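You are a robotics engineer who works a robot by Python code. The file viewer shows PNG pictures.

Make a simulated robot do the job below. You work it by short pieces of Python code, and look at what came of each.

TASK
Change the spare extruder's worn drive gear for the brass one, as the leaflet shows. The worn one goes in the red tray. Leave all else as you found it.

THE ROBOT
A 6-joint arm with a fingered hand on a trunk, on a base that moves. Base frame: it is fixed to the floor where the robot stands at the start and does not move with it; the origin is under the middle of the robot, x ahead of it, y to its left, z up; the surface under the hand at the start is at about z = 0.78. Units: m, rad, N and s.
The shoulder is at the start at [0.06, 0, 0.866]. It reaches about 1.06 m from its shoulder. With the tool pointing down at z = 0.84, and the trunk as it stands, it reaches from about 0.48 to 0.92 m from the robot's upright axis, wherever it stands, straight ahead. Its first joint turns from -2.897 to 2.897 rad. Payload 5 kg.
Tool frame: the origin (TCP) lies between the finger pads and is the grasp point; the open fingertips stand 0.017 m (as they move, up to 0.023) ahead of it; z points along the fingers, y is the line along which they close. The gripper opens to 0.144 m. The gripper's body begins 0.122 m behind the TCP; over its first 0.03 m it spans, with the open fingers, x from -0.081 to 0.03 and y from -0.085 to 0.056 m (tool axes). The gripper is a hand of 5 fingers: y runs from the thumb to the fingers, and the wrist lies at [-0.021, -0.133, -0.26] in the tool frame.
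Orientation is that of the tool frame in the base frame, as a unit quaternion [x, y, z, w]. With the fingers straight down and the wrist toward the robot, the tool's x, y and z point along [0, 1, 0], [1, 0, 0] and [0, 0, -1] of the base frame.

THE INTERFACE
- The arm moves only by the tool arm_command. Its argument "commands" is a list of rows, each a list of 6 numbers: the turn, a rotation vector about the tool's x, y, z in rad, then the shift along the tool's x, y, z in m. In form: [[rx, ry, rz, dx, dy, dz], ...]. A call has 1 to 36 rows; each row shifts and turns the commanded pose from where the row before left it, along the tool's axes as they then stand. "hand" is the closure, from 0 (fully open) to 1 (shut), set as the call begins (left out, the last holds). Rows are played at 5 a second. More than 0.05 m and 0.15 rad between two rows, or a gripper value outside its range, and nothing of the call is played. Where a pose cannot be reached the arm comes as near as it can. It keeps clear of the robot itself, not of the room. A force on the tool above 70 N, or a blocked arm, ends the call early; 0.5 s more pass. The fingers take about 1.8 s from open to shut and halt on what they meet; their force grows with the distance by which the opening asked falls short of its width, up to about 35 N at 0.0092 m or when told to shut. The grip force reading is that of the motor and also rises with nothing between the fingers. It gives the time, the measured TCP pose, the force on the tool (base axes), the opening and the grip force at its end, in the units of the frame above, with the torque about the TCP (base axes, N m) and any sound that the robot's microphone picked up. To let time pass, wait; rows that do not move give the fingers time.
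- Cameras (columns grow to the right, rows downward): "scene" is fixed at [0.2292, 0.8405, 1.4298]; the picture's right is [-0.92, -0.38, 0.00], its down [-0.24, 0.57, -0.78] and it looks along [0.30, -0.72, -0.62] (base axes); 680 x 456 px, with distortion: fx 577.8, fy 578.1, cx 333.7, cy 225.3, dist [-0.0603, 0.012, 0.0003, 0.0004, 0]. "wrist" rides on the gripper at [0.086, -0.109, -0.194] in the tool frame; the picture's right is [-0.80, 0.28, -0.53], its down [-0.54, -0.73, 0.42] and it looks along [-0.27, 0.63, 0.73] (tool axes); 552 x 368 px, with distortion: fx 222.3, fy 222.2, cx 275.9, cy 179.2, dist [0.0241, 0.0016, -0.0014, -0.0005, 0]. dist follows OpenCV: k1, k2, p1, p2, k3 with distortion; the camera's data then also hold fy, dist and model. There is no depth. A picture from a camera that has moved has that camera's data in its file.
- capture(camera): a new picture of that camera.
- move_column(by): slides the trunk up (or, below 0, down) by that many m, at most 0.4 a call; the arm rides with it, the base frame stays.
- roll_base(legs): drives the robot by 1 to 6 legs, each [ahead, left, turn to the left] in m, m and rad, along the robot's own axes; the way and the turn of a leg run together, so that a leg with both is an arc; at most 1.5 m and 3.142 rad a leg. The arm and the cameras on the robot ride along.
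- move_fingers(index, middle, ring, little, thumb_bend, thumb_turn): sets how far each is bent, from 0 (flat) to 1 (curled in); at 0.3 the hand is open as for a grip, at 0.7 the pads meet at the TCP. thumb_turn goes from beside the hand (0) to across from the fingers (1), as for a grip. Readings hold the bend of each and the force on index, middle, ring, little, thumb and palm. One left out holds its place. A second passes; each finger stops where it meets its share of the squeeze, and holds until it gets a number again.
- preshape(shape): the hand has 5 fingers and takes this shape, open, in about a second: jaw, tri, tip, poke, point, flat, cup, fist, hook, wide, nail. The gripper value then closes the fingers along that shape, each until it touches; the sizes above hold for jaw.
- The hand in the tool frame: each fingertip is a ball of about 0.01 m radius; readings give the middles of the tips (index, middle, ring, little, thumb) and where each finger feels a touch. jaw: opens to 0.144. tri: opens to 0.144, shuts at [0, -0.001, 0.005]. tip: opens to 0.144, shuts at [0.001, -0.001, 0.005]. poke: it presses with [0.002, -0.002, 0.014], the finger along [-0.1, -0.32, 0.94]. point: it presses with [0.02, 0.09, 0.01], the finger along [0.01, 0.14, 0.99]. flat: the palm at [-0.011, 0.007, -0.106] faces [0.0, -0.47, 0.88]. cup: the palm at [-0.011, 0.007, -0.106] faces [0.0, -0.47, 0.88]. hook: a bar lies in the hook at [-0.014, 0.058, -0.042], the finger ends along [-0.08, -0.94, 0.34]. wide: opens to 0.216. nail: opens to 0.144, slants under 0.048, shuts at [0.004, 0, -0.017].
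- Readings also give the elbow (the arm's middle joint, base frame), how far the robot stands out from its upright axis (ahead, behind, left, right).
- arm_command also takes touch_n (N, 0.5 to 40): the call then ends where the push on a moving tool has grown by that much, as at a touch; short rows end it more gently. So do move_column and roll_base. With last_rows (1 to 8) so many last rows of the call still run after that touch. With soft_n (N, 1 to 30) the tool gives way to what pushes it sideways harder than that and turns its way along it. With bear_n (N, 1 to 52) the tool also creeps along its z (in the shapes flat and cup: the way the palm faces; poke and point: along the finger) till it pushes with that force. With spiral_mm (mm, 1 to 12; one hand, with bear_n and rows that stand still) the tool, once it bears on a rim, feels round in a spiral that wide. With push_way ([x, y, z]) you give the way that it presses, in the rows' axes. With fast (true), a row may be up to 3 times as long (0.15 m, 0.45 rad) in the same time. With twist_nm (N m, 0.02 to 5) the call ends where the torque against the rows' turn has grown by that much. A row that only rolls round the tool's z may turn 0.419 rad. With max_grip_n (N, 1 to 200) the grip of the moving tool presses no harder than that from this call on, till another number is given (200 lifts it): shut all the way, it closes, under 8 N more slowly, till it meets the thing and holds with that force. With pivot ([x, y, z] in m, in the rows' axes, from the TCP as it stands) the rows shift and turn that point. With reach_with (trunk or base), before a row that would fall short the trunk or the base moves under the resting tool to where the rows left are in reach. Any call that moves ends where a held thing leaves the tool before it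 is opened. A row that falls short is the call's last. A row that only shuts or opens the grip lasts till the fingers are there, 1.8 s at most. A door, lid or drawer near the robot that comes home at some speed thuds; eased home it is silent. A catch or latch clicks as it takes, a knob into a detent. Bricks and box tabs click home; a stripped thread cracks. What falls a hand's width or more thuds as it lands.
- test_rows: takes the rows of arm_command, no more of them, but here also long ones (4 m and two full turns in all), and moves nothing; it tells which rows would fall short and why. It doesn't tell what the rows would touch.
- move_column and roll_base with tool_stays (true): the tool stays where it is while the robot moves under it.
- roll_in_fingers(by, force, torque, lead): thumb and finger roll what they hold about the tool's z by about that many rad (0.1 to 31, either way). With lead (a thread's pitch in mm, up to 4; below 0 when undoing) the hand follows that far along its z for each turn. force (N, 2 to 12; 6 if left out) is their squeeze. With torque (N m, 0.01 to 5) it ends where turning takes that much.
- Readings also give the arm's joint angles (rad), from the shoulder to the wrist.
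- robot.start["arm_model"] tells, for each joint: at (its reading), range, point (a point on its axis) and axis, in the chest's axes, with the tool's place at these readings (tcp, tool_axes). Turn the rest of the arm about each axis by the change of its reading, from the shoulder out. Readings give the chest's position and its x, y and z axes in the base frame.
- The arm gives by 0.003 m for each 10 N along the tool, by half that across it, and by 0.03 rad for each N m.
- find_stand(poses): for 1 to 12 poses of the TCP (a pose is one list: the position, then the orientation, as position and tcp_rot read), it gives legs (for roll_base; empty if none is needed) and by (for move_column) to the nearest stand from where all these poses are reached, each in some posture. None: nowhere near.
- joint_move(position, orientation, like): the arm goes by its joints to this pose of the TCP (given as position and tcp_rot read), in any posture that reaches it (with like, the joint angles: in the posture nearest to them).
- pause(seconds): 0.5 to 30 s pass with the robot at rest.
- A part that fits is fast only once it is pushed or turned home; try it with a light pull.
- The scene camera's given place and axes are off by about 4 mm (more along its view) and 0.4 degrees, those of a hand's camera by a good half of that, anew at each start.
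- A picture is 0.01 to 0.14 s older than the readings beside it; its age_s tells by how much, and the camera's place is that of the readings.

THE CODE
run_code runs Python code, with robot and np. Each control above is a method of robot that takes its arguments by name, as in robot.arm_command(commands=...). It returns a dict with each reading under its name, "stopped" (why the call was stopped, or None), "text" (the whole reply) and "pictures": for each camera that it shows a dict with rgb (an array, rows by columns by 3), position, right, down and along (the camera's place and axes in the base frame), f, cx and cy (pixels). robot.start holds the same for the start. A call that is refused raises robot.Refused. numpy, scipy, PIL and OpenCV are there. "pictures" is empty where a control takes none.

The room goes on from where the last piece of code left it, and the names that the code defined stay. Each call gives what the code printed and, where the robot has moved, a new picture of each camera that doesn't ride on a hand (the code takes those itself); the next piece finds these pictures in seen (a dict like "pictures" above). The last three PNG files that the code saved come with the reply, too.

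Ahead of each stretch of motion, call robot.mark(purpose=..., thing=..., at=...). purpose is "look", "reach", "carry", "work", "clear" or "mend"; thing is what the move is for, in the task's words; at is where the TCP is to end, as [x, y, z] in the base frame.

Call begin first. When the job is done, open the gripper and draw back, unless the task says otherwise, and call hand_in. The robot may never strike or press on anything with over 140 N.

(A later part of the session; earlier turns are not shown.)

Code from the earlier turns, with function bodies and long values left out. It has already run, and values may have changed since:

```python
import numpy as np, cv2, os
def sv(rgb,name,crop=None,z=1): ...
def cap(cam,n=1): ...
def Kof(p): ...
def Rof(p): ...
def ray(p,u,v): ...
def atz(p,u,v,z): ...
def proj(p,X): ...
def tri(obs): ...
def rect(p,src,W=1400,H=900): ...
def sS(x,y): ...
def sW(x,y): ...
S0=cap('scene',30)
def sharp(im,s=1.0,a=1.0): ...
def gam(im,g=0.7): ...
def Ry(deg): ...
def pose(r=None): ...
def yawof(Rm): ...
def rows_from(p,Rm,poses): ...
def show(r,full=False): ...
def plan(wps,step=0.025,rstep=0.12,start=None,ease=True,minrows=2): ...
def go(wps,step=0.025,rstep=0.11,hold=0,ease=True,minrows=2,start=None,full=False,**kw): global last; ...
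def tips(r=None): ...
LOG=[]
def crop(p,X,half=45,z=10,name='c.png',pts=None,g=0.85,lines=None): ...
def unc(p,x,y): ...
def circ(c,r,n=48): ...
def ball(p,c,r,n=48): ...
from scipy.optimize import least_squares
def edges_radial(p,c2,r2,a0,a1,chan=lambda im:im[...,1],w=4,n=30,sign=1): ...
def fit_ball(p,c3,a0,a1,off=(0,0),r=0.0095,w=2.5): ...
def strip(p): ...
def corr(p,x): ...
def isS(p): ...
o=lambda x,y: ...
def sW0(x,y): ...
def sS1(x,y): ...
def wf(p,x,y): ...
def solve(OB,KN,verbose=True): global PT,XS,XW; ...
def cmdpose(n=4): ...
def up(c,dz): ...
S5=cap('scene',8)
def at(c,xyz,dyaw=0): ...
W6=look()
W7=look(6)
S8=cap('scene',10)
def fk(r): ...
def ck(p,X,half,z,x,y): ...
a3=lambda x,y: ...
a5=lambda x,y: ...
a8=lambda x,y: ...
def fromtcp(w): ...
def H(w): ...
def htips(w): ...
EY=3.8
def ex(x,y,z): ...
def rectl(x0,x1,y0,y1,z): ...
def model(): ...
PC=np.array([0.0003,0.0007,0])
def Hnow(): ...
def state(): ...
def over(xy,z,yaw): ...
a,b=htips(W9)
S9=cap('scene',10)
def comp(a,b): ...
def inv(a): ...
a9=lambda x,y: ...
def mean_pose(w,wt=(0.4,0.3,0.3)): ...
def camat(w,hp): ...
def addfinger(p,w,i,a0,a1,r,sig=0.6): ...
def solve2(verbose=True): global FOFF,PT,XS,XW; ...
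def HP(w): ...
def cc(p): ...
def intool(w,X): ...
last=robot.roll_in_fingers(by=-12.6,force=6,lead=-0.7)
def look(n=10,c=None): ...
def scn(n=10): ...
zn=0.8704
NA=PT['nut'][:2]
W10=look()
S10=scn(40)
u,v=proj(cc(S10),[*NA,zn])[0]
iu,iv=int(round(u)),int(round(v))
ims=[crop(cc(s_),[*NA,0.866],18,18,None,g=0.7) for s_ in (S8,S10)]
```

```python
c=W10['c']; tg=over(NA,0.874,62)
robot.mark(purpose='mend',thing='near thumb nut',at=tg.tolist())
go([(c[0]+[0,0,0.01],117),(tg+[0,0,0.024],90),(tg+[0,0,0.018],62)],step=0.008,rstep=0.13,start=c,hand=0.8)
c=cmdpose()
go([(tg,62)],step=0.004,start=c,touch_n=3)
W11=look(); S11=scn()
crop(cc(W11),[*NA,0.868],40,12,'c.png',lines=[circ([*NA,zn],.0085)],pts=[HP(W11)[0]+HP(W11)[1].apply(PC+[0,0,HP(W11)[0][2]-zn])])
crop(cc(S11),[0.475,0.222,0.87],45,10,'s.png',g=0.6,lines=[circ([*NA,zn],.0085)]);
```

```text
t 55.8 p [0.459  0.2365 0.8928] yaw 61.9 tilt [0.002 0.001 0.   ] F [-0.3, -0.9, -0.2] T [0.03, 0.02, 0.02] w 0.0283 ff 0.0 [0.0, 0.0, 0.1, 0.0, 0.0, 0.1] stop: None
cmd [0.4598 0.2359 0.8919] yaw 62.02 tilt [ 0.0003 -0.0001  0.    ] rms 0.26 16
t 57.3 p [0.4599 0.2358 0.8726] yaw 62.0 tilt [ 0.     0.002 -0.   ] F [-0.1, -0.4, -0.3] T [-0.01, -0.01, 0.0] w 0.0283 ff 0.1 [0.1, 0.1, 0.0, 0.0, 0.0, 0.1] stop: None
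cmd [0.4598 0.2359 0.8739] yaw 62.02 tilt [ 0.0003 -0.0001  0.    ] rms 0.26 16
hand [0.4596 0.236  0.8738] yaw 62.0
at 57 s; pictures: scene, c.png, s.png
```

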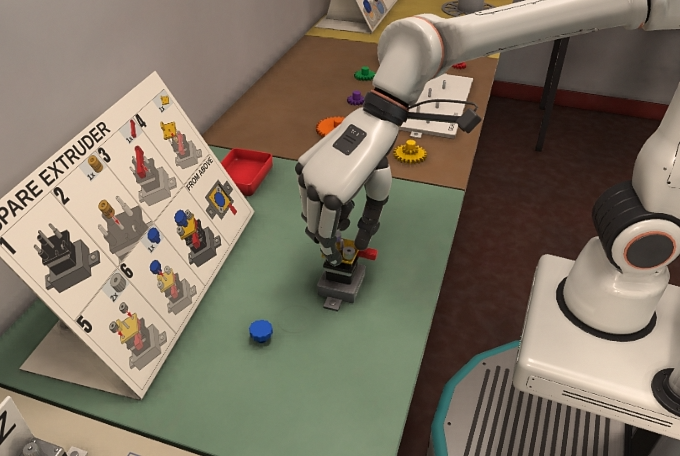

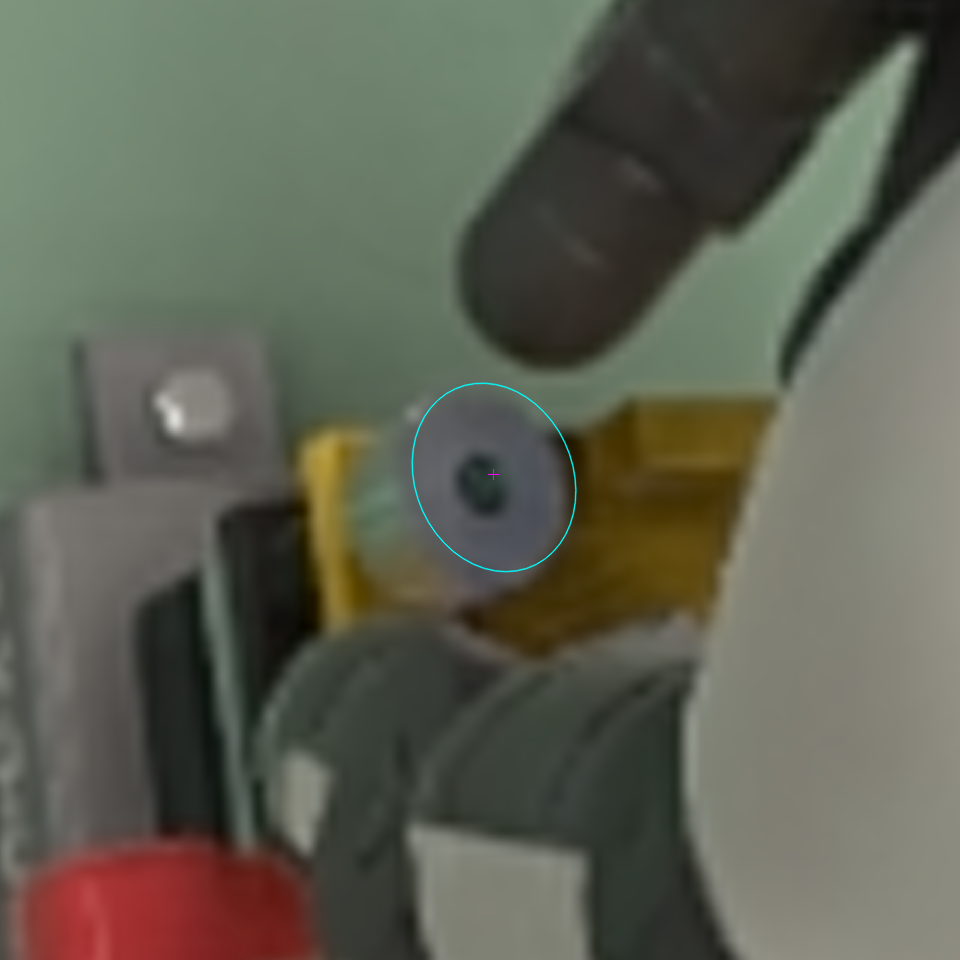

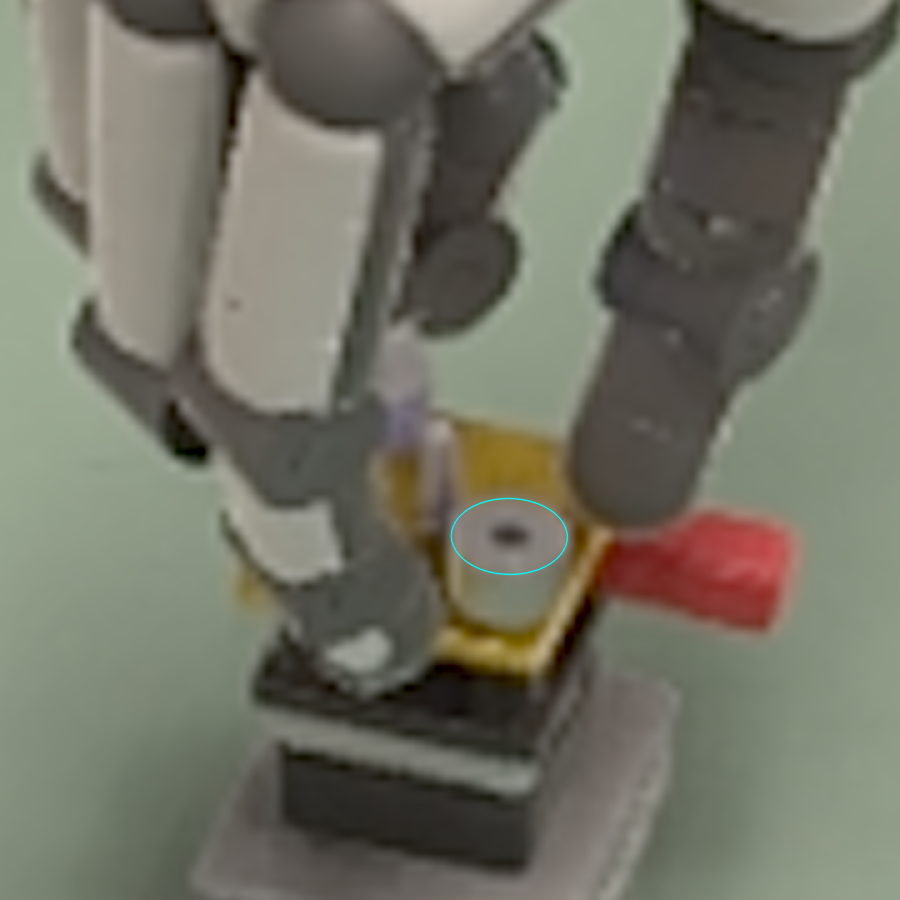

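```python
robot.mark(purpose='reach',thing='near thumb nut',at=tg.tolist())
last=robot.arm_command(commands=[[0.]*6]*3,hand=1.0,max_grip_n=12); show(last); print(last['fingertips'],last.get('touch'),last.get('mean force'))
W12=look(); S12=scn()
crop(cc(W12),[*NA,0.868],40,12,'c.png',lines=[circ([*NA,zn],.0085)])
crop(cc(S12),[0.475,0.222,0.87],45,10,'s.png',g=0.6);
```

```text
t 59.2 p [0.4601 0.2359 0.8728] yaw 61.9 tilt [ 0.     0.002 -0.   ] F [1.0, 1.5, -0.5] T [0.0, 0.0, -0.05] w 0.0103 ff 12.3 [12.7, 0.0, 0.0, 0.1, 12.2, 0.1] stop: None
[[0.0005, 0.0152, 0.0057], [-0.0117, -0.0036, -0.0794], [-0.0346, -0.0087, -0.0907], [-0.0516, -0.009, -0.0991], [-0.0001, -0.016, 0.0038]] [[0.0022, 0.0075, 0.0056], None, None, None, [0.0004, -0.0098, 0.0048]] [0.74, 0.65, 0.31]
cmd [0.4598 0.2359 0.874 ] yaw 62.01 tilt [ 0.0002 -0.0001  0.    ] rms 0.26 16
hand [0.4598 0.2361 0.874 ] yaw 62.0
at 59 s; pictures: scene, c.png, s.png
```

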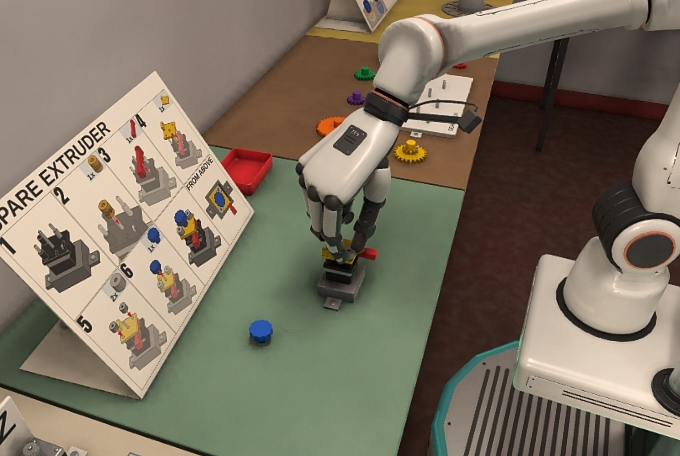

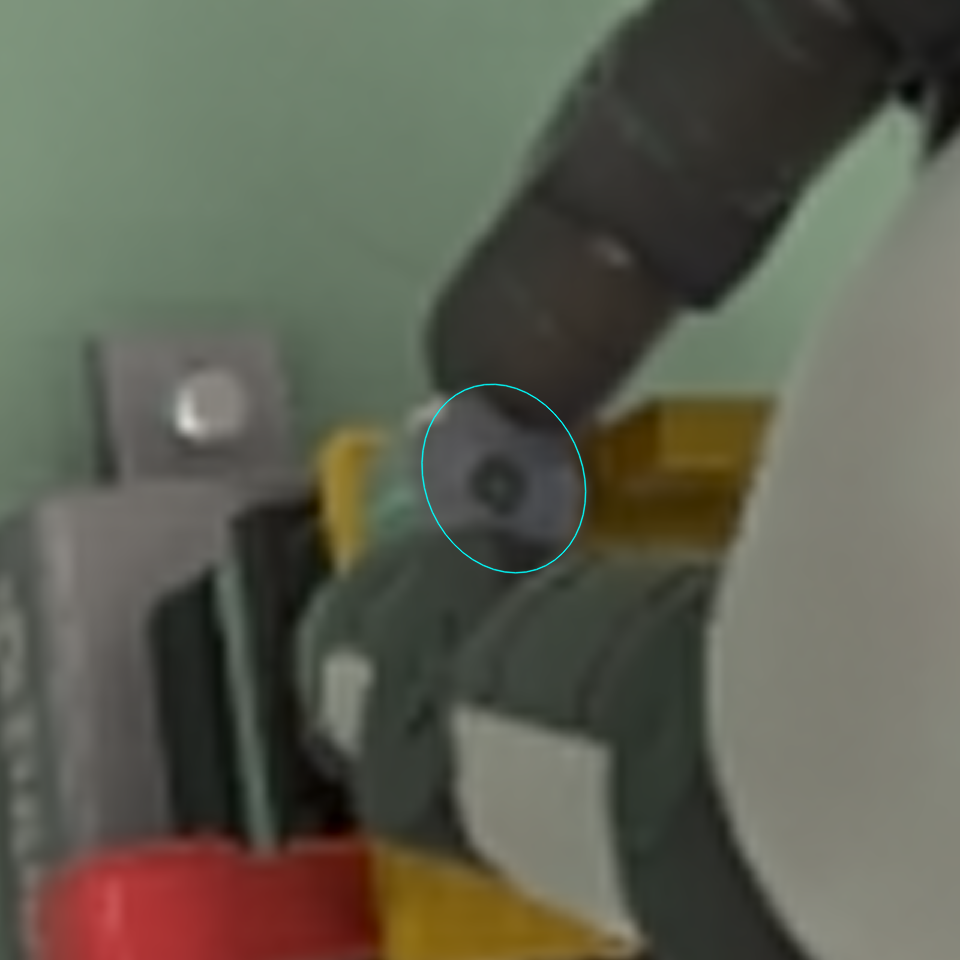

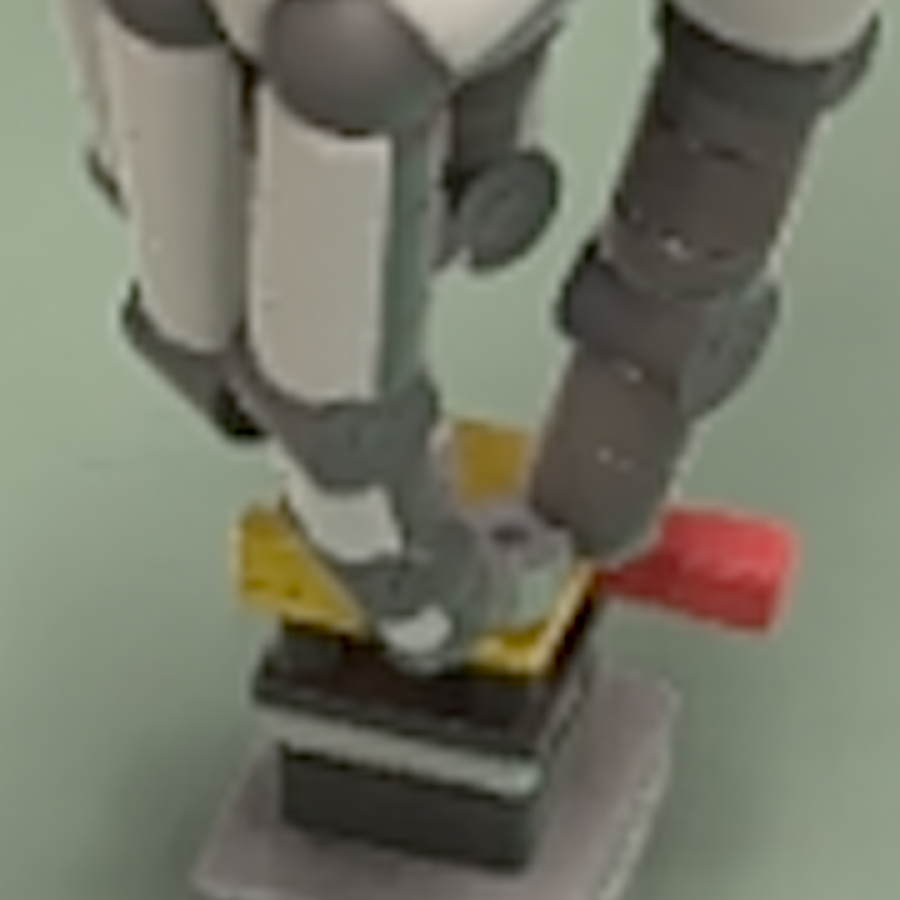

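```python
c=W12['c']; C_nutA=c
robot.mark(purpose='work',thing='near thumb nut',at=(c[0]+[0,0,0.018]).tolist())
go([up(c,0.018)],step=0.0015,ease=False,start=c,touch_n=9,full=True)
W13=look(); S13=scn()
crop(cc(W13),[*NA,0.872],40,12,'c.png',lines=[circ([*NA,zn],.0085)])
crop(cc(S13),[0.475,0.222,0.87],45,10,'s.png',g=0.6);
```

```text
t 60.9 p [0.4597 0.2357 0.8783] yaw 61.9 tilt [ 0.002 -0.     0.   ] F [0.8, 1.2, 2.3] T [-0.03, 0.0, -0.04] w 0.0092 ff 12.3 [12.0, 0.1, 0.0, 0.1, 10.4, 0.0] stop: stopped in row 6: the force on the tool changed by as much as was asked; the commanded pose now lies on the row's line, as far along as the tool got
time_s: 60.9
position: [0.4597, 0.2357, 0.8783]
tcp_rot: [0.243, 0.97, 0.001, 0.0]
contact_force: [0.8, 1.2, 2.3]
torque: [-0.03, 0.0, -0.04]
width: 0.0092
finger_force: 12.3
shape: tip
bend: [0.66, 1.0, 1.0, 1.0, 0.67, 1.0]
finger forces: [12.0, 0.1, 0.0, 0.1, 10.4, 0.0]
fingertips: [[0.0019, 0.015, 0.0062], [-0.0117, -0.0034, -0.0833], [-0.0359, -0.0073, -0.093], [-0.0519, -0.0085, -0.1005], [-0.0001, -0.016, 0.0038]]
touch: [[0.0026, 0.0076, 0.008], -, -, -, [-0.0002, -0.0093, 0.0072]]
joint angles: [-0.291, -0.202, 0.0, 2.066, 0.318, 1.026, -1.356]
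elbow: [0.0283, -0.0085, 1.2204]
joints allow a turn about the tool's z of: [4.538, -1.396]
trunk travel left (down, up): [-0.275, 0.315]
robot x, y, heading: [-0.0011, 0.0001, 0.002]
stands out: [0.554, 0.319, 0.319, 0.319]
chest position: [-0.0, 0.0012, 0.8657]
chest axes: [[1.0, 0.0, -0.0003], [0.0, 1.0, -0.0008], [0.0003, 0.0008, 1.0]]
stopped in row 6: the force on the tool changed by as much as was asked; the commanded pose now lies on the row's line, as far along as the tool got
cmd [0.4598 0.2359 0.8765] yaw 62.01 tilt [-0.      0.0001 -0.    ] rms 0.27 16
hand [0.4599 0.2359 0.8775] yaw 61.9
at 61 s; pictures: scene, c.png, s.png
```

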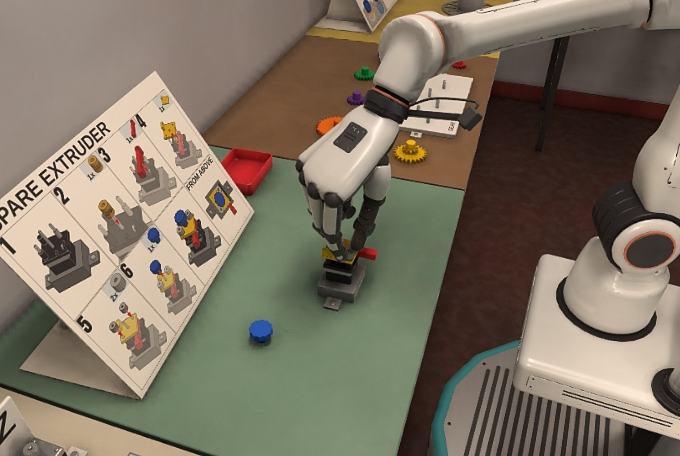

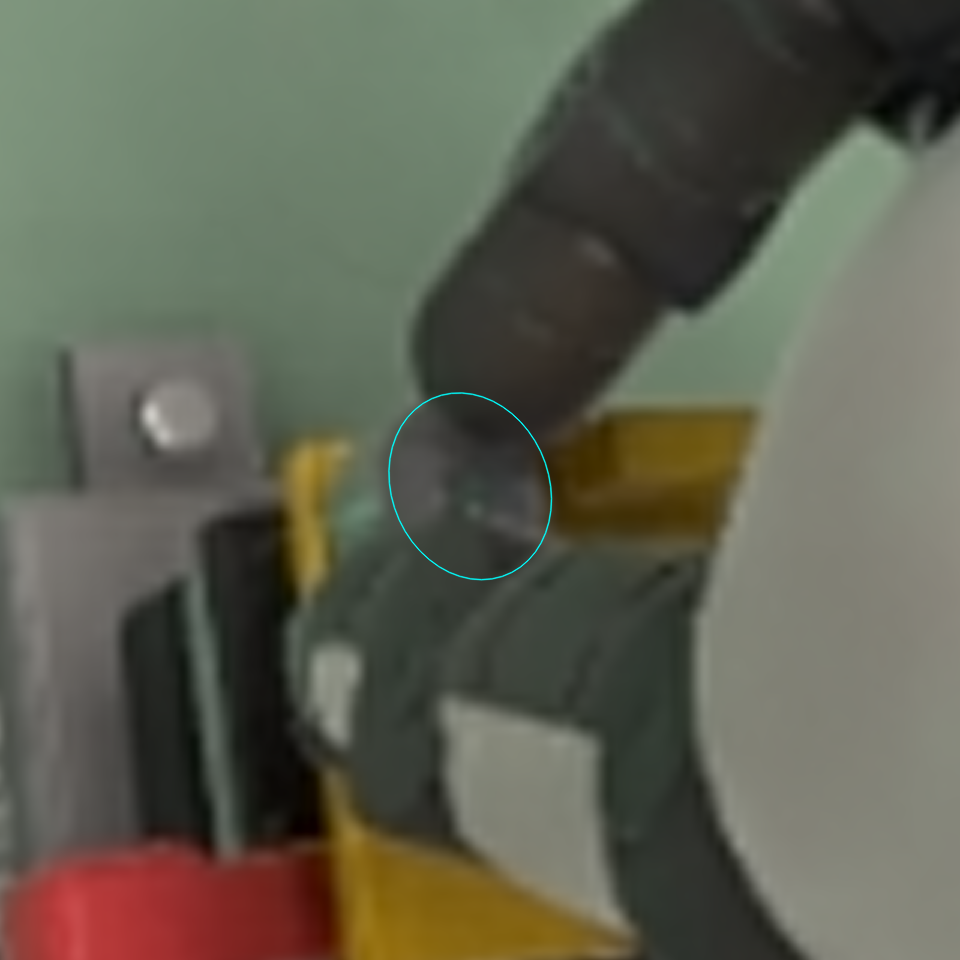

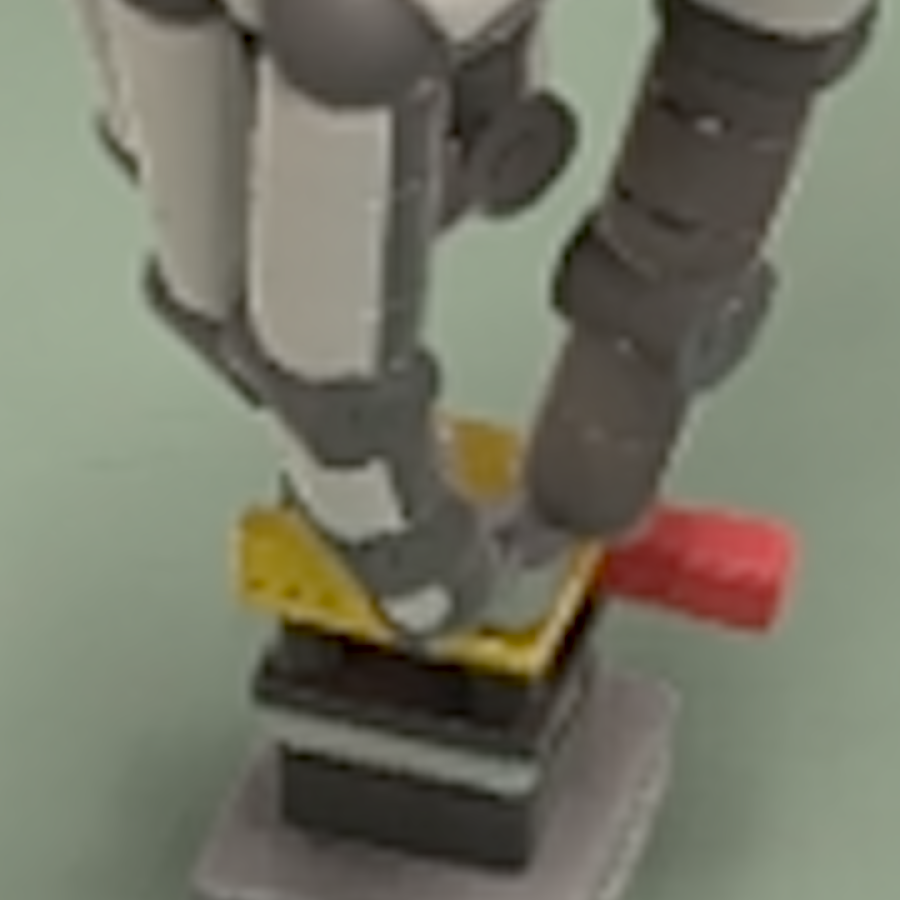

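```python
NA=np.array([0.4595,0.2363])
c=W13['c']
robot.mark(purpose='work',thing='near thumb nut',at=[*NA,0.8735])
last=robot.arm_command(commands=[[0.]*6]+plan([([*NA,0.8735],54)],step=0.003,start=c,minrows=3),hand=0.85); show(last)
last=robot.arm_command(commands=[[0.]*6]*2,hand=1.0,max_grip_n=16); show(last); print(last['fingertips'],last.get('touch'))
Wa=look(6)
last=robot.arm_command(commands=[[0,0,-0.1,0,0,0]]*3,twist_nm=0.5); show(last,True)
Wb=look(6)
sv(np.hstack([crop(cc(w),[*NA,0.868],30,12,None) for w in (Wa,Wb)]),'c.png')
```

```text
t 62.8 p [0.4604 0.236  0.8743] yaw 54.1 tilt [ 0.001  0.002 -0.   ] F [0.7, 0.0, 0.2] T [0.0, 0.0, 0.02] w 0.0232 ff 0.2 [0.0, 0.0, 0.0, 0.0, 0.0, 0.0] stop: None
t 64.1 p [0.4603 0.2362 0.8743] yaw 54.3 tilt [0. 0. 0.] F [-0.7, -0.8, 0.0] T [0.04, 0.01, 0.03] w 0.0145 ff 7.3 [5.2, 0.1, 0.1, 0.0, 6.3, 0.1] stop: None
[[0.0015, 0.016, 0.0047], [-0.0121, -0.005, -0.0757], [-0.035, -0.0104, -0.086], [-0.051, -0.0106, -0.0951], [0.0003, -0.0169, 0.0039]] [[0.0002, 0.008, 0.0052], None, None, None, [0.0014, -0.0088, 0.0043]]
cmd [0.4596 0.2363 0.8735] yaw 54.01 tilt [ 0.      0.0002 -0.    ] rms 0.27 16
hand [0.4597 0.2364 0.8736] yaw 54.2
t 65.1 p [0.4604 0.237  0.8751] yaw 71.2 tilt [ 0.001 -0.006 -0.   ] F [-1.1, -3.7, 2.7] T [-0.11, 0.0, -0.07] w 0.0154 ff 15.8 [11.3, 0.1, 0.0, 0.0, 18.7, 0.0] stop: None
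time_s: 65.1
position: [0.4604, 0.237, 0.8751]
tcp_rot: [0.163, 0.987, 0.001, 0.003]
contact_force: [-1.1, -3.7, 2.7]
torque: [-0.11, 0.0, -0.07]
width: 0.0154
finger_force: 15.8
shape: tip
bend: [0.67, 1.0, 1.0, 1.0, 0.66, 1.0]
finger forces: [11.3, 0.1, 0.0, 0.0, 18.7, 0.0]
fingertips: [[0.0024, 0.0157, 0.0048], [-0.0116, -0.0031, -0.0837], [-0.035, -0.0058, -0.0932], [-0.0522, -0.0086, -0.0998], [0.0012, -0.0168, 0.0038]]
touch: [[0.0017, 0.008, 0.0043], -, -, -, [0.0018, -0.0108, 0.0072]]
joint angles: [-0.265, -0.148, 0.0, 2.026, 0.34, 1.136, -1.585]
elbow: [0.0467, -0.007, 1.2228]
joints allow a turn about the tool's z of: [4.712, -1.222]
trunk travel left (down, up): [-0.275, 0.315]
robot x, y, heading: [-0.0011, 0.0001, 0.002]
stands out: [0.554, 0.319, 0.319, 0.319]
chest position: [-0.0, 0.001, 0.8656]
chest axes: [[1.0, -0.0001, -0.0004], [0.0001, 1.0, -0.0006], [0.0004, 0.0006, 1.0]]
cmd [0.4597 0.2363 0.8735] yaw 71.20 tilt [-0.      0.0001 -0.    ] rms 0.28 16
hand [0.46   0.2366 0.8745] yaw 71.3
at 65 s; pictures: scene, c.png
```

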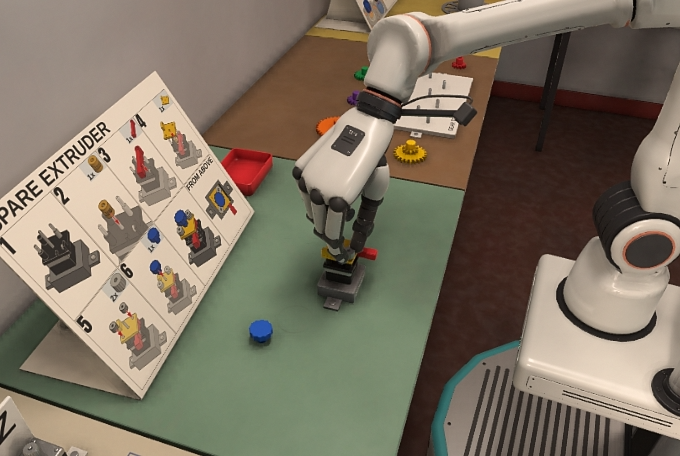

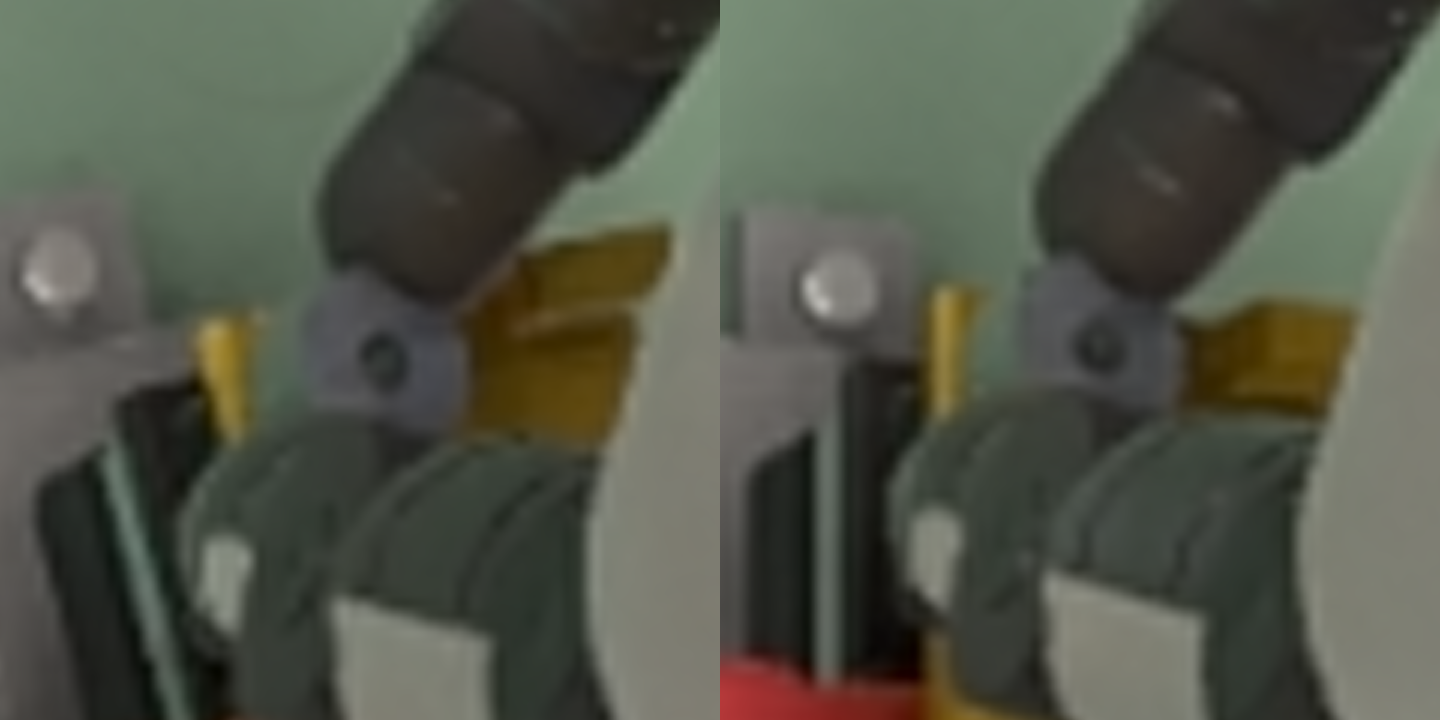

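```python
last=robot.arm_command(commands=[[0,0,-0.08,0,0,-0.0013]]+[[0,0,-0.1,0,0,0]]*4,twist_nm=0.5); show(last); print(last['fingertips'],last.get('touch'))
Wc=look(6)
sv(np.hstack([crop(cc(w),[*NA,0.868],30,12,None) for w in (Wb,Wc)]),'c.png')
```

```text
t 66.5 p [0.4603 0.2369 0.8755] yaw 98.7 tilt [ 0.  0. -0.] F [-1.7, -2.0, 2.3] T [-0.11, 0.04, -0.04] w 0.0141 ff 15.8 [13.1, 0.2, 0.0, 0.0, 19.3, 0.0] stop: None
[[0.0011, 0.0164, 0.0059], [-0.0117, -0.0028, -0.0845], [-0.035, -0.0058, -0.0932], [-0.0526, -0.0076, -0.1], [0.0008, -0.016, 0.0037]] [[0.001, 0.0094, 0.0053], None, None, None, [0.002, -0.011, 0.0074]]
cmd [0.4597 0.2363 0.8748] yaw 98.70 tilt [0.0004 0.0001 0.    ] rms 0.25 16
hand [0.46   0.2362 0.875 ] yaw 98.7
at 66 s; pictures: scene, c.png
```

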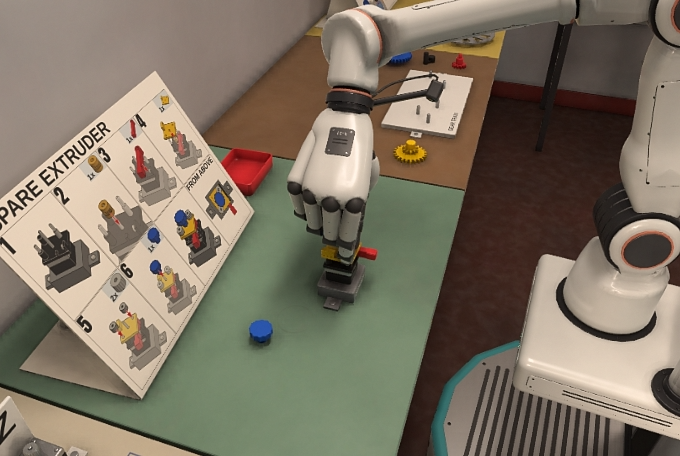

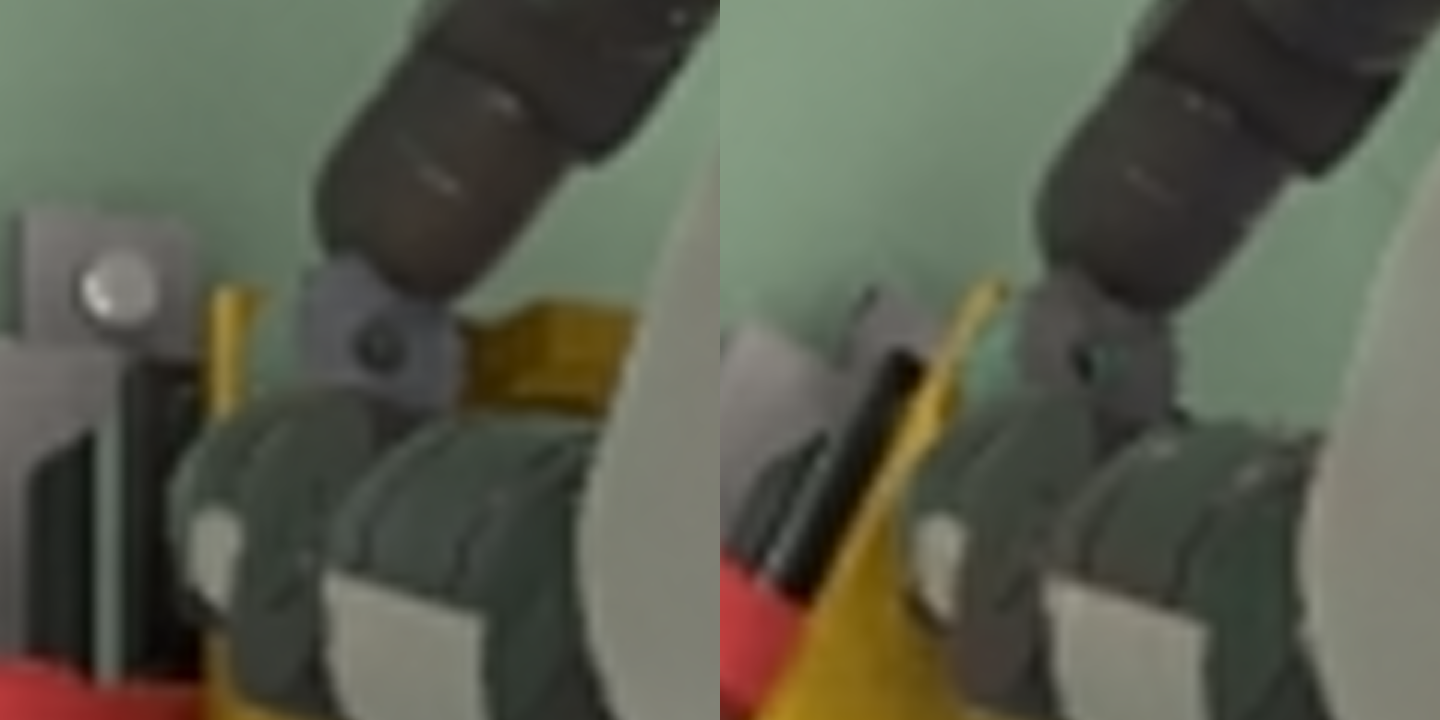

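```python
def hole(s_,X,win=3):
    q=cc(s_); u,v=proj(q,X)[0]; g=s_['rgb'].mean(2)
    yy,xx=np.mgrid[int(round(v))-win+1:int(round(v))+win,int(round(u))-win:int(round(u))+win+1]
    def f(x): return (x[0]-x[1]*np.exp(-((xx-x[2])/x[4])**2/2-((yy-x[3])/x[5])**2/2)-g[yy,xx]).ravel()
    r=least_squares(f,[80,60,u,v,1.2,.7],loss='soft_l1',f_scale=5); return r.x[2:4]
def zfrom(s_,xy,uv):
    q=cc(s_); zs=np.linspace(0.84,0.9,601); P=proj(q,np.c_[np.tile(xy,(601,1)),zs]); return np.interp(uv[1],P[::-1,1],zs[::-1])
for s_ in (S5,S8,S9,S11): uv=hole(s_,[*NA,0.870]); print(uv,zfrom(s_,NA,uv))
Z=[0.]*6
def back(ang,dz=0,hand=0.85):
    global last
    n=int(np.ceil(abs(ang)/0.3)); last=robot.arm_command(commands=[Z]+[[0,0,ang/n,0,0,-dz/n]]*n if dz==0 else [Z,[0,0,np.sign(ang)*0.05,0,0,-dz]]+[[0,0,(ang-np.sign(ang)*0.05)/n,0,0,0]]*n,hand=hand)
def turn(ang,grip=12,tw=0.4,per=0.2):
    global last
    n=int(np.ceil(abs(ang)/per)); last=robot.arm_command(commands=[Z,Z]+[[0,0,ang/n,0,0,0]]*n,hand=1.0,max_grip_n=grip,twist_nm=tw)
    show(last); print('   ',last.get('touch'),last.get('heard'))
A=np.radians(45)
back(A,0.001); show(last)
for i in range(3):
    s_=cap('scene',12); uv=hole(s_,[*NA,0.870]); print('nut',uv,zfrom(s_,NA,uv))
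    turn(-A); back(A)
s_=cap('scene',20); uv=hole(s_,[*NA,0.870]); print('nut',uv,zfrom(s_,NA,uv)); show(last)
sv(np.hstack([crop(cc(x),[*NA,0.866],18,18,None,g=0.7) for x in (S11,s_)]),'s.png')
```

```text
[348.3978 250.2949] 0.8699016287989624
[348.3916 250.2744] 0.8699413649265199
[348.381  250.2405] 0.8700070232892009
[348.4565 250.0976] 0.8702840161659513
t 68.6 p [0.4587 0.2359 0.8756] yaw 53.6 tilt [0.003 0.003 0.   ] F [-0.6, 0.9, 0.2] T [-0.03, -0.06, 0.0] w 0.0229 ff 0.0 [0.0, 0.0, 0.1, 0.0, 0.0, 0.1] stop: None
nut [348.4369 250.105 ] 0.8702696404146935
t 70.8 p [0.4592 0.236  0.8758] yaw 98.6 tilt [ 0.004 -0.006 -0.   ] F [-0.7, 1.0, 1.2] T [0.01, 0.02, -0.02] w 0.0129 ff 12.5 [11.0, 0.1, 0.0, 0.0, 10.4, 0.0] stop: None
    [[0.0017, 0.0082, 0.0063], None, None, None, [0.0, -0.0088, 0.0055]] None
nut [348.4454 250.0441] 0.8703876744307857
t 75.2 p [0.4597 0.237  0.8738] yaw 98.9 tilt [ 0.003 -0.008 -0.   ] F [-1.4, 0.9, 1.7] T [-0.01, 0.03, 0.03] w 0.0097 ff 12.0 [12.8, 0.0, 0.0, 0.0, 12.1, 0.0] stop: None
    [[0.0017, 0.0071, 0.0057], None, None, None, [-0.0003, -0.0088, 0.0048]] None
nut [348.3913 250.0014] 0.8704704263974522
t 79.5 p [0.4596 0.2361 0.8762] yaw 98.7 tilt [ 0.002 -0.006 -0.   ] F [-0.7, -0.6, 0.6] T [-0.03, 0.01, 0.01] w 0.0119 ff 11.2 [11.5, 0.1, 0.1, 0.0, 11.3, 0.1] stop: None
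    [[0.0015, 0.0079, 0.0055], None, None, None, [-0.0003, -0.009, 0.006]] None
nut [348.3966 249.9379] 0.8705934589193158
t 81.4 p [0.4596 0.2368 0.876 ] yaw 53.5 tilt [-0.002  0.001  0.   ] F [-0.7, -0.5, 0.2] T [0.0, 0.04, -0.02] w 0.0223 ff 0.0 [0.0, 0.0, 0.1, 0.0, 0.0, 0.1] stop: None
at 81 s; pictures: scene, s.png
```

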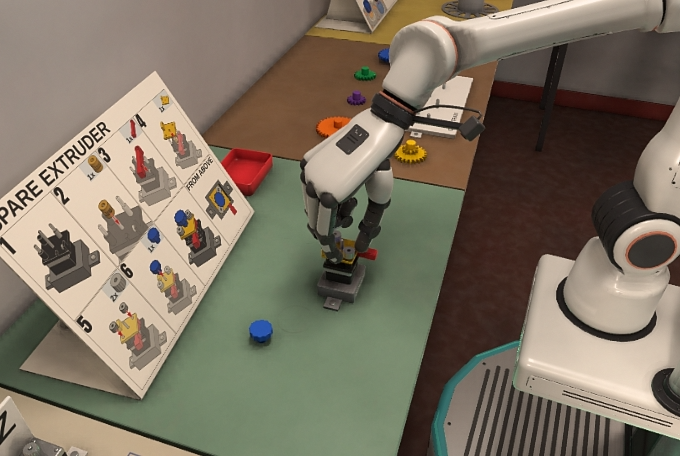

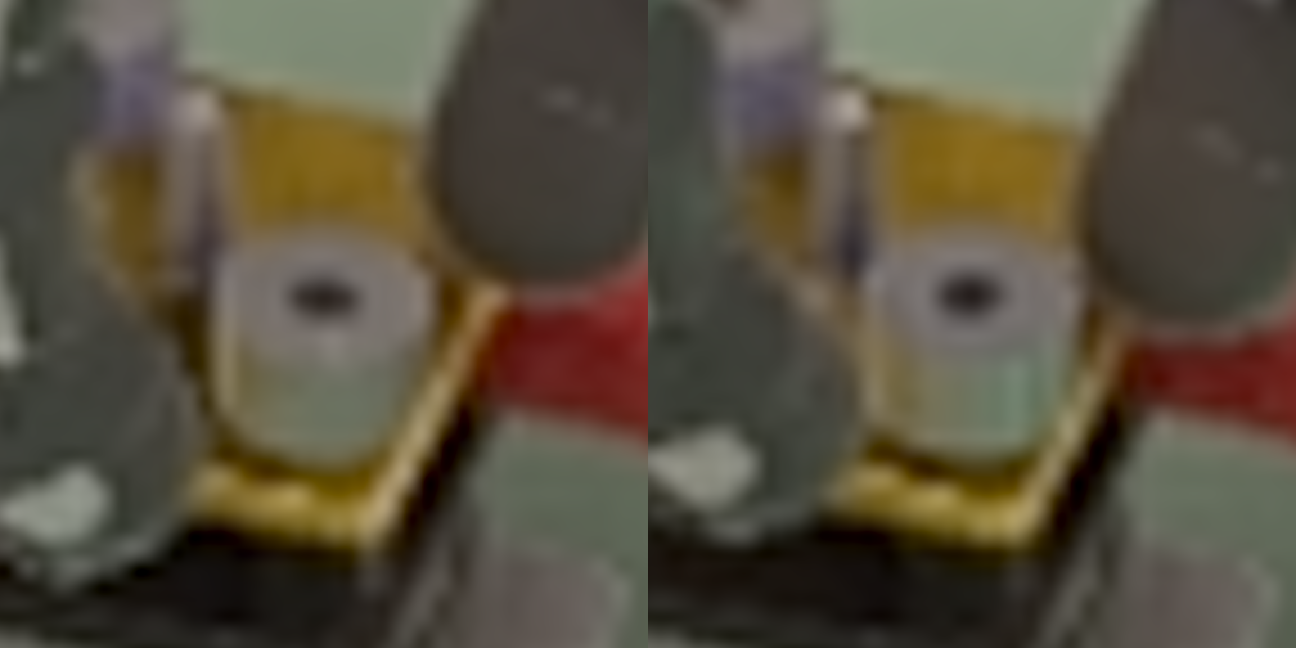

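```python
A=np.radians(49)
def unstroke(A,lift=0.0015,grip=11):
    global last
    n=int(np.ceil(A/0.29))
    rows=[Z]+[[0,0,-A/n,0,0,0]]*n+[[0,0,0,0,0,-lift],Z,Z]
    last=robot.arm_command(commands=rows,hand=1.0,max_grip_n=grip,twist_nm=0.5)
    print('t',last['time_s'],'mean F',last.get('mean force'),'w',last['width'],'yaw %.0f'%yawof(pose()[1]),[t for t in last.get('touch',[]) if t],last.get('heard'),last['stopped'])
    return last['mean force'][2]
def rewind(A,dz,hand=0.855):
    global last
    n=int(np.ceil(A/0.41)); last=robot.arm_command(commands=[Z,[0,0,0.1,0,0,dz]]+[[0,0,(A-0.1)/n,0,0,0]]*n,hand=hand)
def nutz(xy,z):
    s_=cap('scene',10); uv=hole(s_,[*xy,z]); z=zfrom(s_,xy,uv); print('   nut',uv,round(z,5)); return z
zA=0.8706
robot.mark(purpose='work',thing='near thumb nut',at=[*NA,0.877])
f=unstroke(A)
```

```text
t 83.6 mean F [-1.82, 0.82, -2.17] w 0.0113 yaw 103 [[0.0005, 0.0078, 0.0053], [-0.0004, -0.0092, 0.0048]] None None
at 84 s; pictures: scene
```

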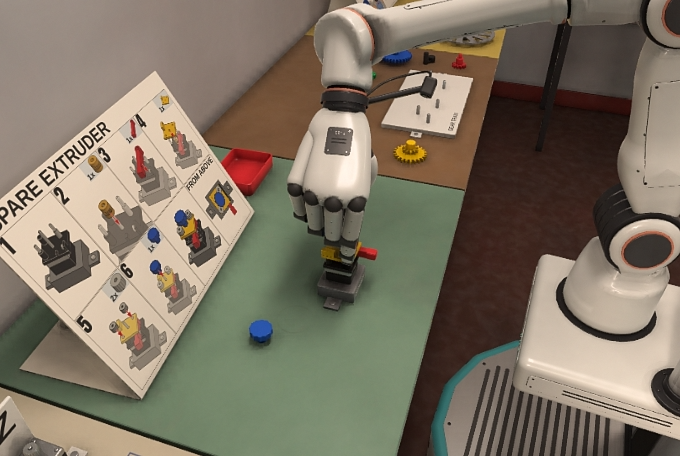

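```python
for i in range(12):
    rewind(A,0.0015); zA=nutz(NA,zA)
    f=unstroke(A)
    if f>-1.0 or last['stopped'] or last.get('heard'): break
print(i)
```

```text
nut [348.4684 249.8396] 0.87078
t 88.1 mean F [-1.3, 1.31, -2.88] w 0.0125 yaw 103 [[0.0008, 0.0084, 0.0065], [0.0003, -0.0083, 0.0055]] None None
   nut [348.495  249.7334] 0.87099
t 92.5 mean F [-0.58, 2.2, -2.43] w 0.0128 yaw 103 [[0.0012, 0.0077, 0.0063], [0.0001, -0.009, 0.0054]] None None
   nut [348.5209 249.6664] 0.87112
t 96.8 mean F [-1.62, 0.92, 0.22] w 0.0108 yaw 103 [[0.0013, 0.0084, 0.0064], [-0.0006, -0.0092, 0.0048]] None None
2
at 97 s; pictures: scene
```

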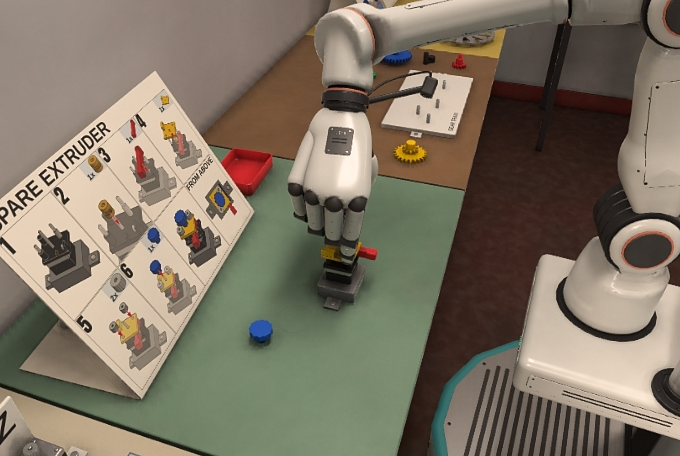

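```python
W14=look(); c=W14['c']; C_nutA=c
robot.mark(purpose='work',thing='near thumb nut',at=(c[0]+[0,0,0.016]).tolist())
go([up(c,0.016)],step=0.002,ease=False,start=c,touch_n=4); print(last.get('touch'),last.get('heard'))
W15=look(); S15=scn()
sv(np.hstack([crop(cc(w),[*NA,0.872],30,12,None) for w in (W14,W15)]),'c.png')
crop(cc(S15),[0.475,0.222,0.875],35,12,'s.png',g=0.6);
```

```text
cmd [0.4596 0.2362 0.8772] yaw 102.67 tilt [-0.0001  0.     -0.    ] rms 0.28 16
hand [0.4601 0.2362 0.8769] yaw 102.7
t 98.0 p [0.4605 0.2366 0.8774] yaw 102.6 tilt [-0.     0.002  0.   ] F [-1.1, 2.5, -0.6] T [0.01, -0.01, -0.01] w 0.0104 ff 11.4 [11.8, 0.0, 0.0, 0.0, 9.8, 0.1] stop: stopped in row 3: the force on the tool changed by as much as was asked; the commanded pose now lies on the row's line, as far along as the tool got
[[0.0005, 0.0082, 0.0061], None, None, None, [0.0002, -0.009, 0.0051]] None
cmd [0.4596 0.2362 0.8778] yaw 102.67 tilt [ 0.0003  0.     -0.    ] rms 0.26 16
hand [0.4601 0.2363 0.8774] yaw 102.7
at 98 s; pictures: scene, c.png, s.png
```

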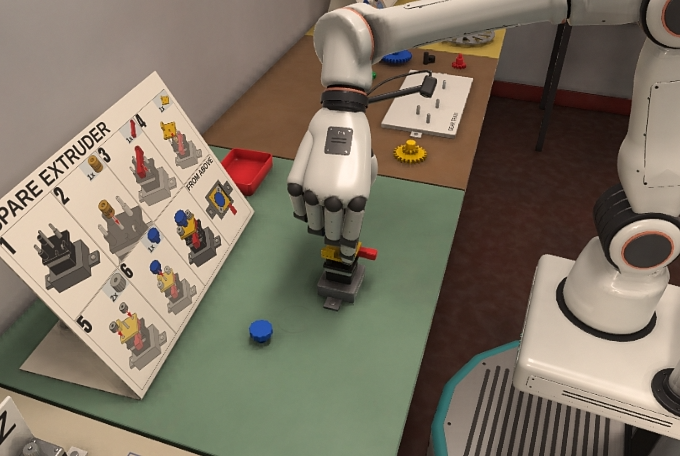

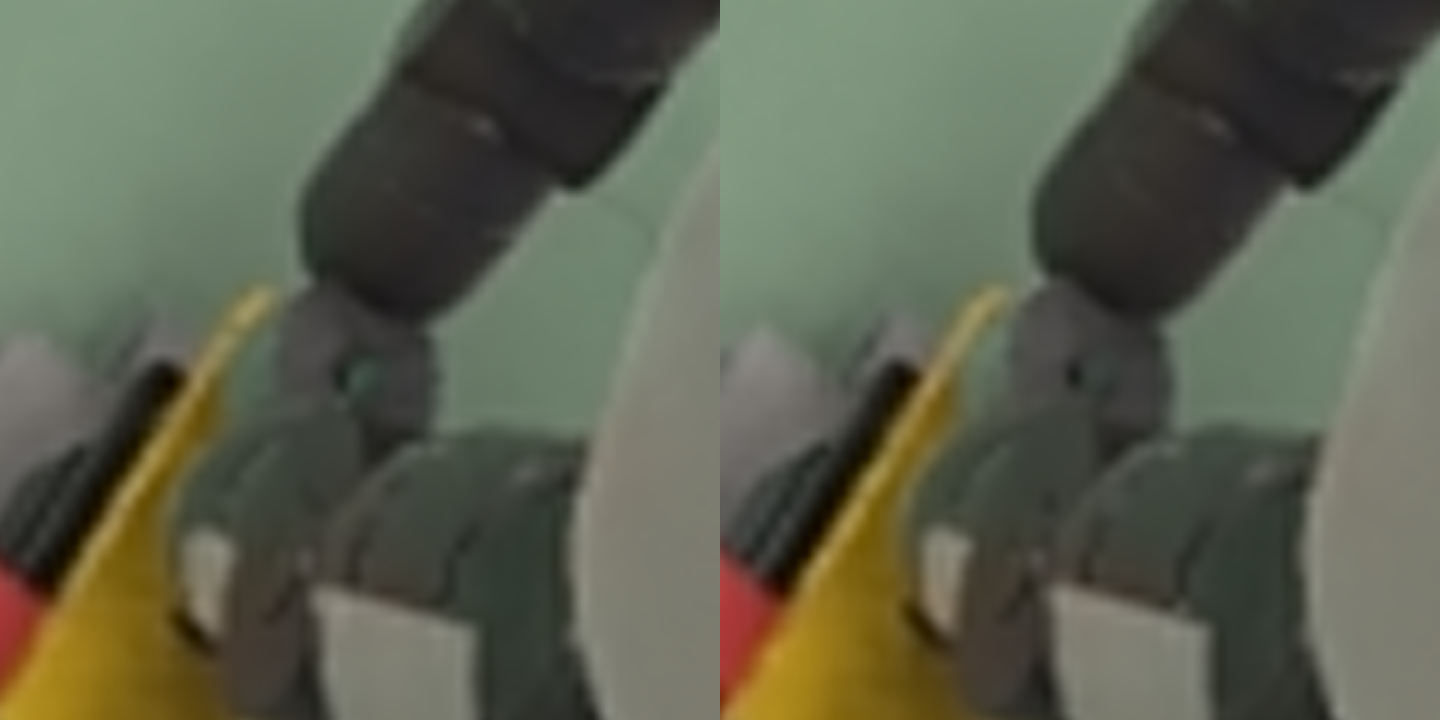

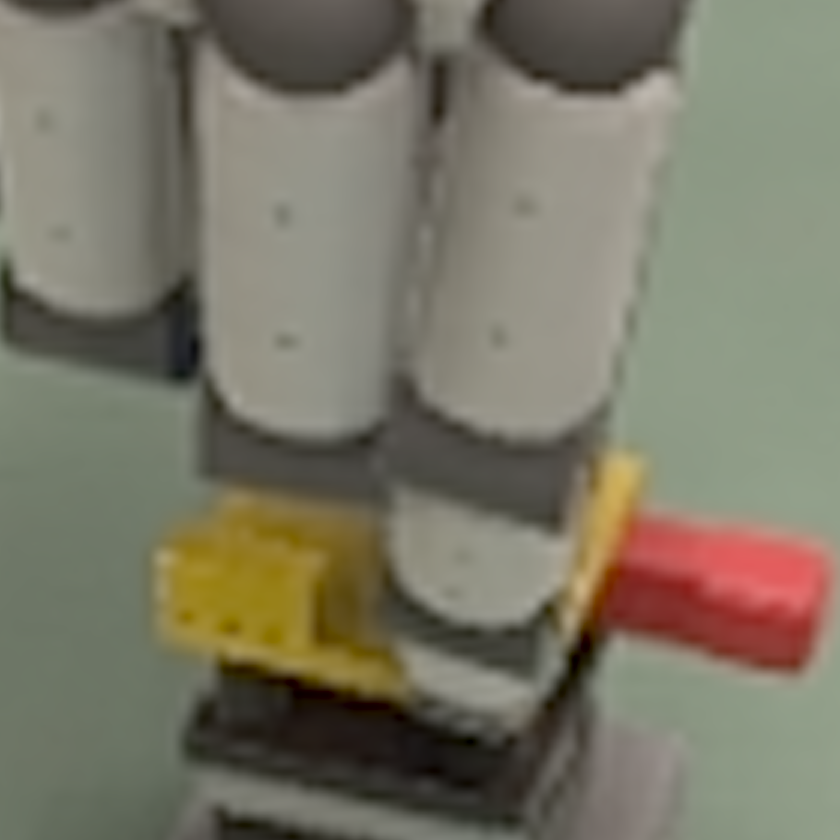

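```python
c=W15['c']; YS=-8
robot.mark(purpose='work',thing='near thumb nut',at=[0.49,0.26,0.8765])
last=robot.arm_command(commands=[Z]+plan([([*NA,0.899],92)],step=0.009,start=c),hand=0.855); show(last)
def pol(n,r,a): a=np.radians(a+EY); return np.array(n)+r*np.array([np.cos(a),np.sin(a)])
def tcp_for(xy,tip,z,yaw): d=Ry(yaw).apply([tip[0],tip[1],0]); return np.array([xy[0]-d[0],xy[1]-d[1],z])
TH=np.array([0.0003,-0.0435,0.004])
c=cmdpose(); tg=tcp_for(pol(NA,0.025,70),TH,0.8765,YS)
go([(tg+[-0.02,-0.01,0.026],45),(tg+[0,0,0.018],YS),(tg,YS)],step=0.008,rstep=0.14,start=c,hand=0.55)
print(last['fingertips'])
W16=look(); S16=scn(); a,b=[HP(W16)[0]+HP(W16)[1].apply(last['fingertips'][i]) for i in (0,4)]
crop(cc(W16),[*NA,0.868],50,10,'c.png',pts=[a,b],lines=[circ([*NA,0.8712],.008)])
crop(cc(S16),[0.475,0.222,0.875],50,10,'s.png',g=0.6,pts=[a,b]);
```

```text
t 100.2 p [0.4588 0.236  0.8997] yaw 91.8 tilt [-0.002  0.006 -0.   ] F [0.2, 0.5, -0.2] T [-0.02, 0.02, -0.05] w 0.0235 ff 0.0 [0.0, 0.1, 0.1, 0.1, 0.0, 0.1] stop: None
cmd [0.4595 0.2363 0.899 ] yaw 92.02 tilt [ 0.0001 -0.0001 -0.    ] rms 0.26 16
Traceback (most recent call last):
  File "code36", line 9, in <module>
    go([(tg+[-0.02,-0.01,0.026],45),(tg+[0,0,0.018],YS),(tg,YS)],step=0.008,rstep=0.14,start=c,hand=0.55)
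    ~~^^^^^^^^^^^^^^^^^^^^^^^^^^^^^^^^^^^^^^^^^^^^^^^^^^^^^^^^^^^^^^^^^^^^^^^^^^^^^^^^^^^^^^^^^^^^^^^^^^^
  File "code6", line 18, in go
    last=robot.arm_command(commands=rows,**kw); show(last,full); return last
Refused: row 9 steps farther than a row can; nothing moved
at 100 s; pictures: scene
```

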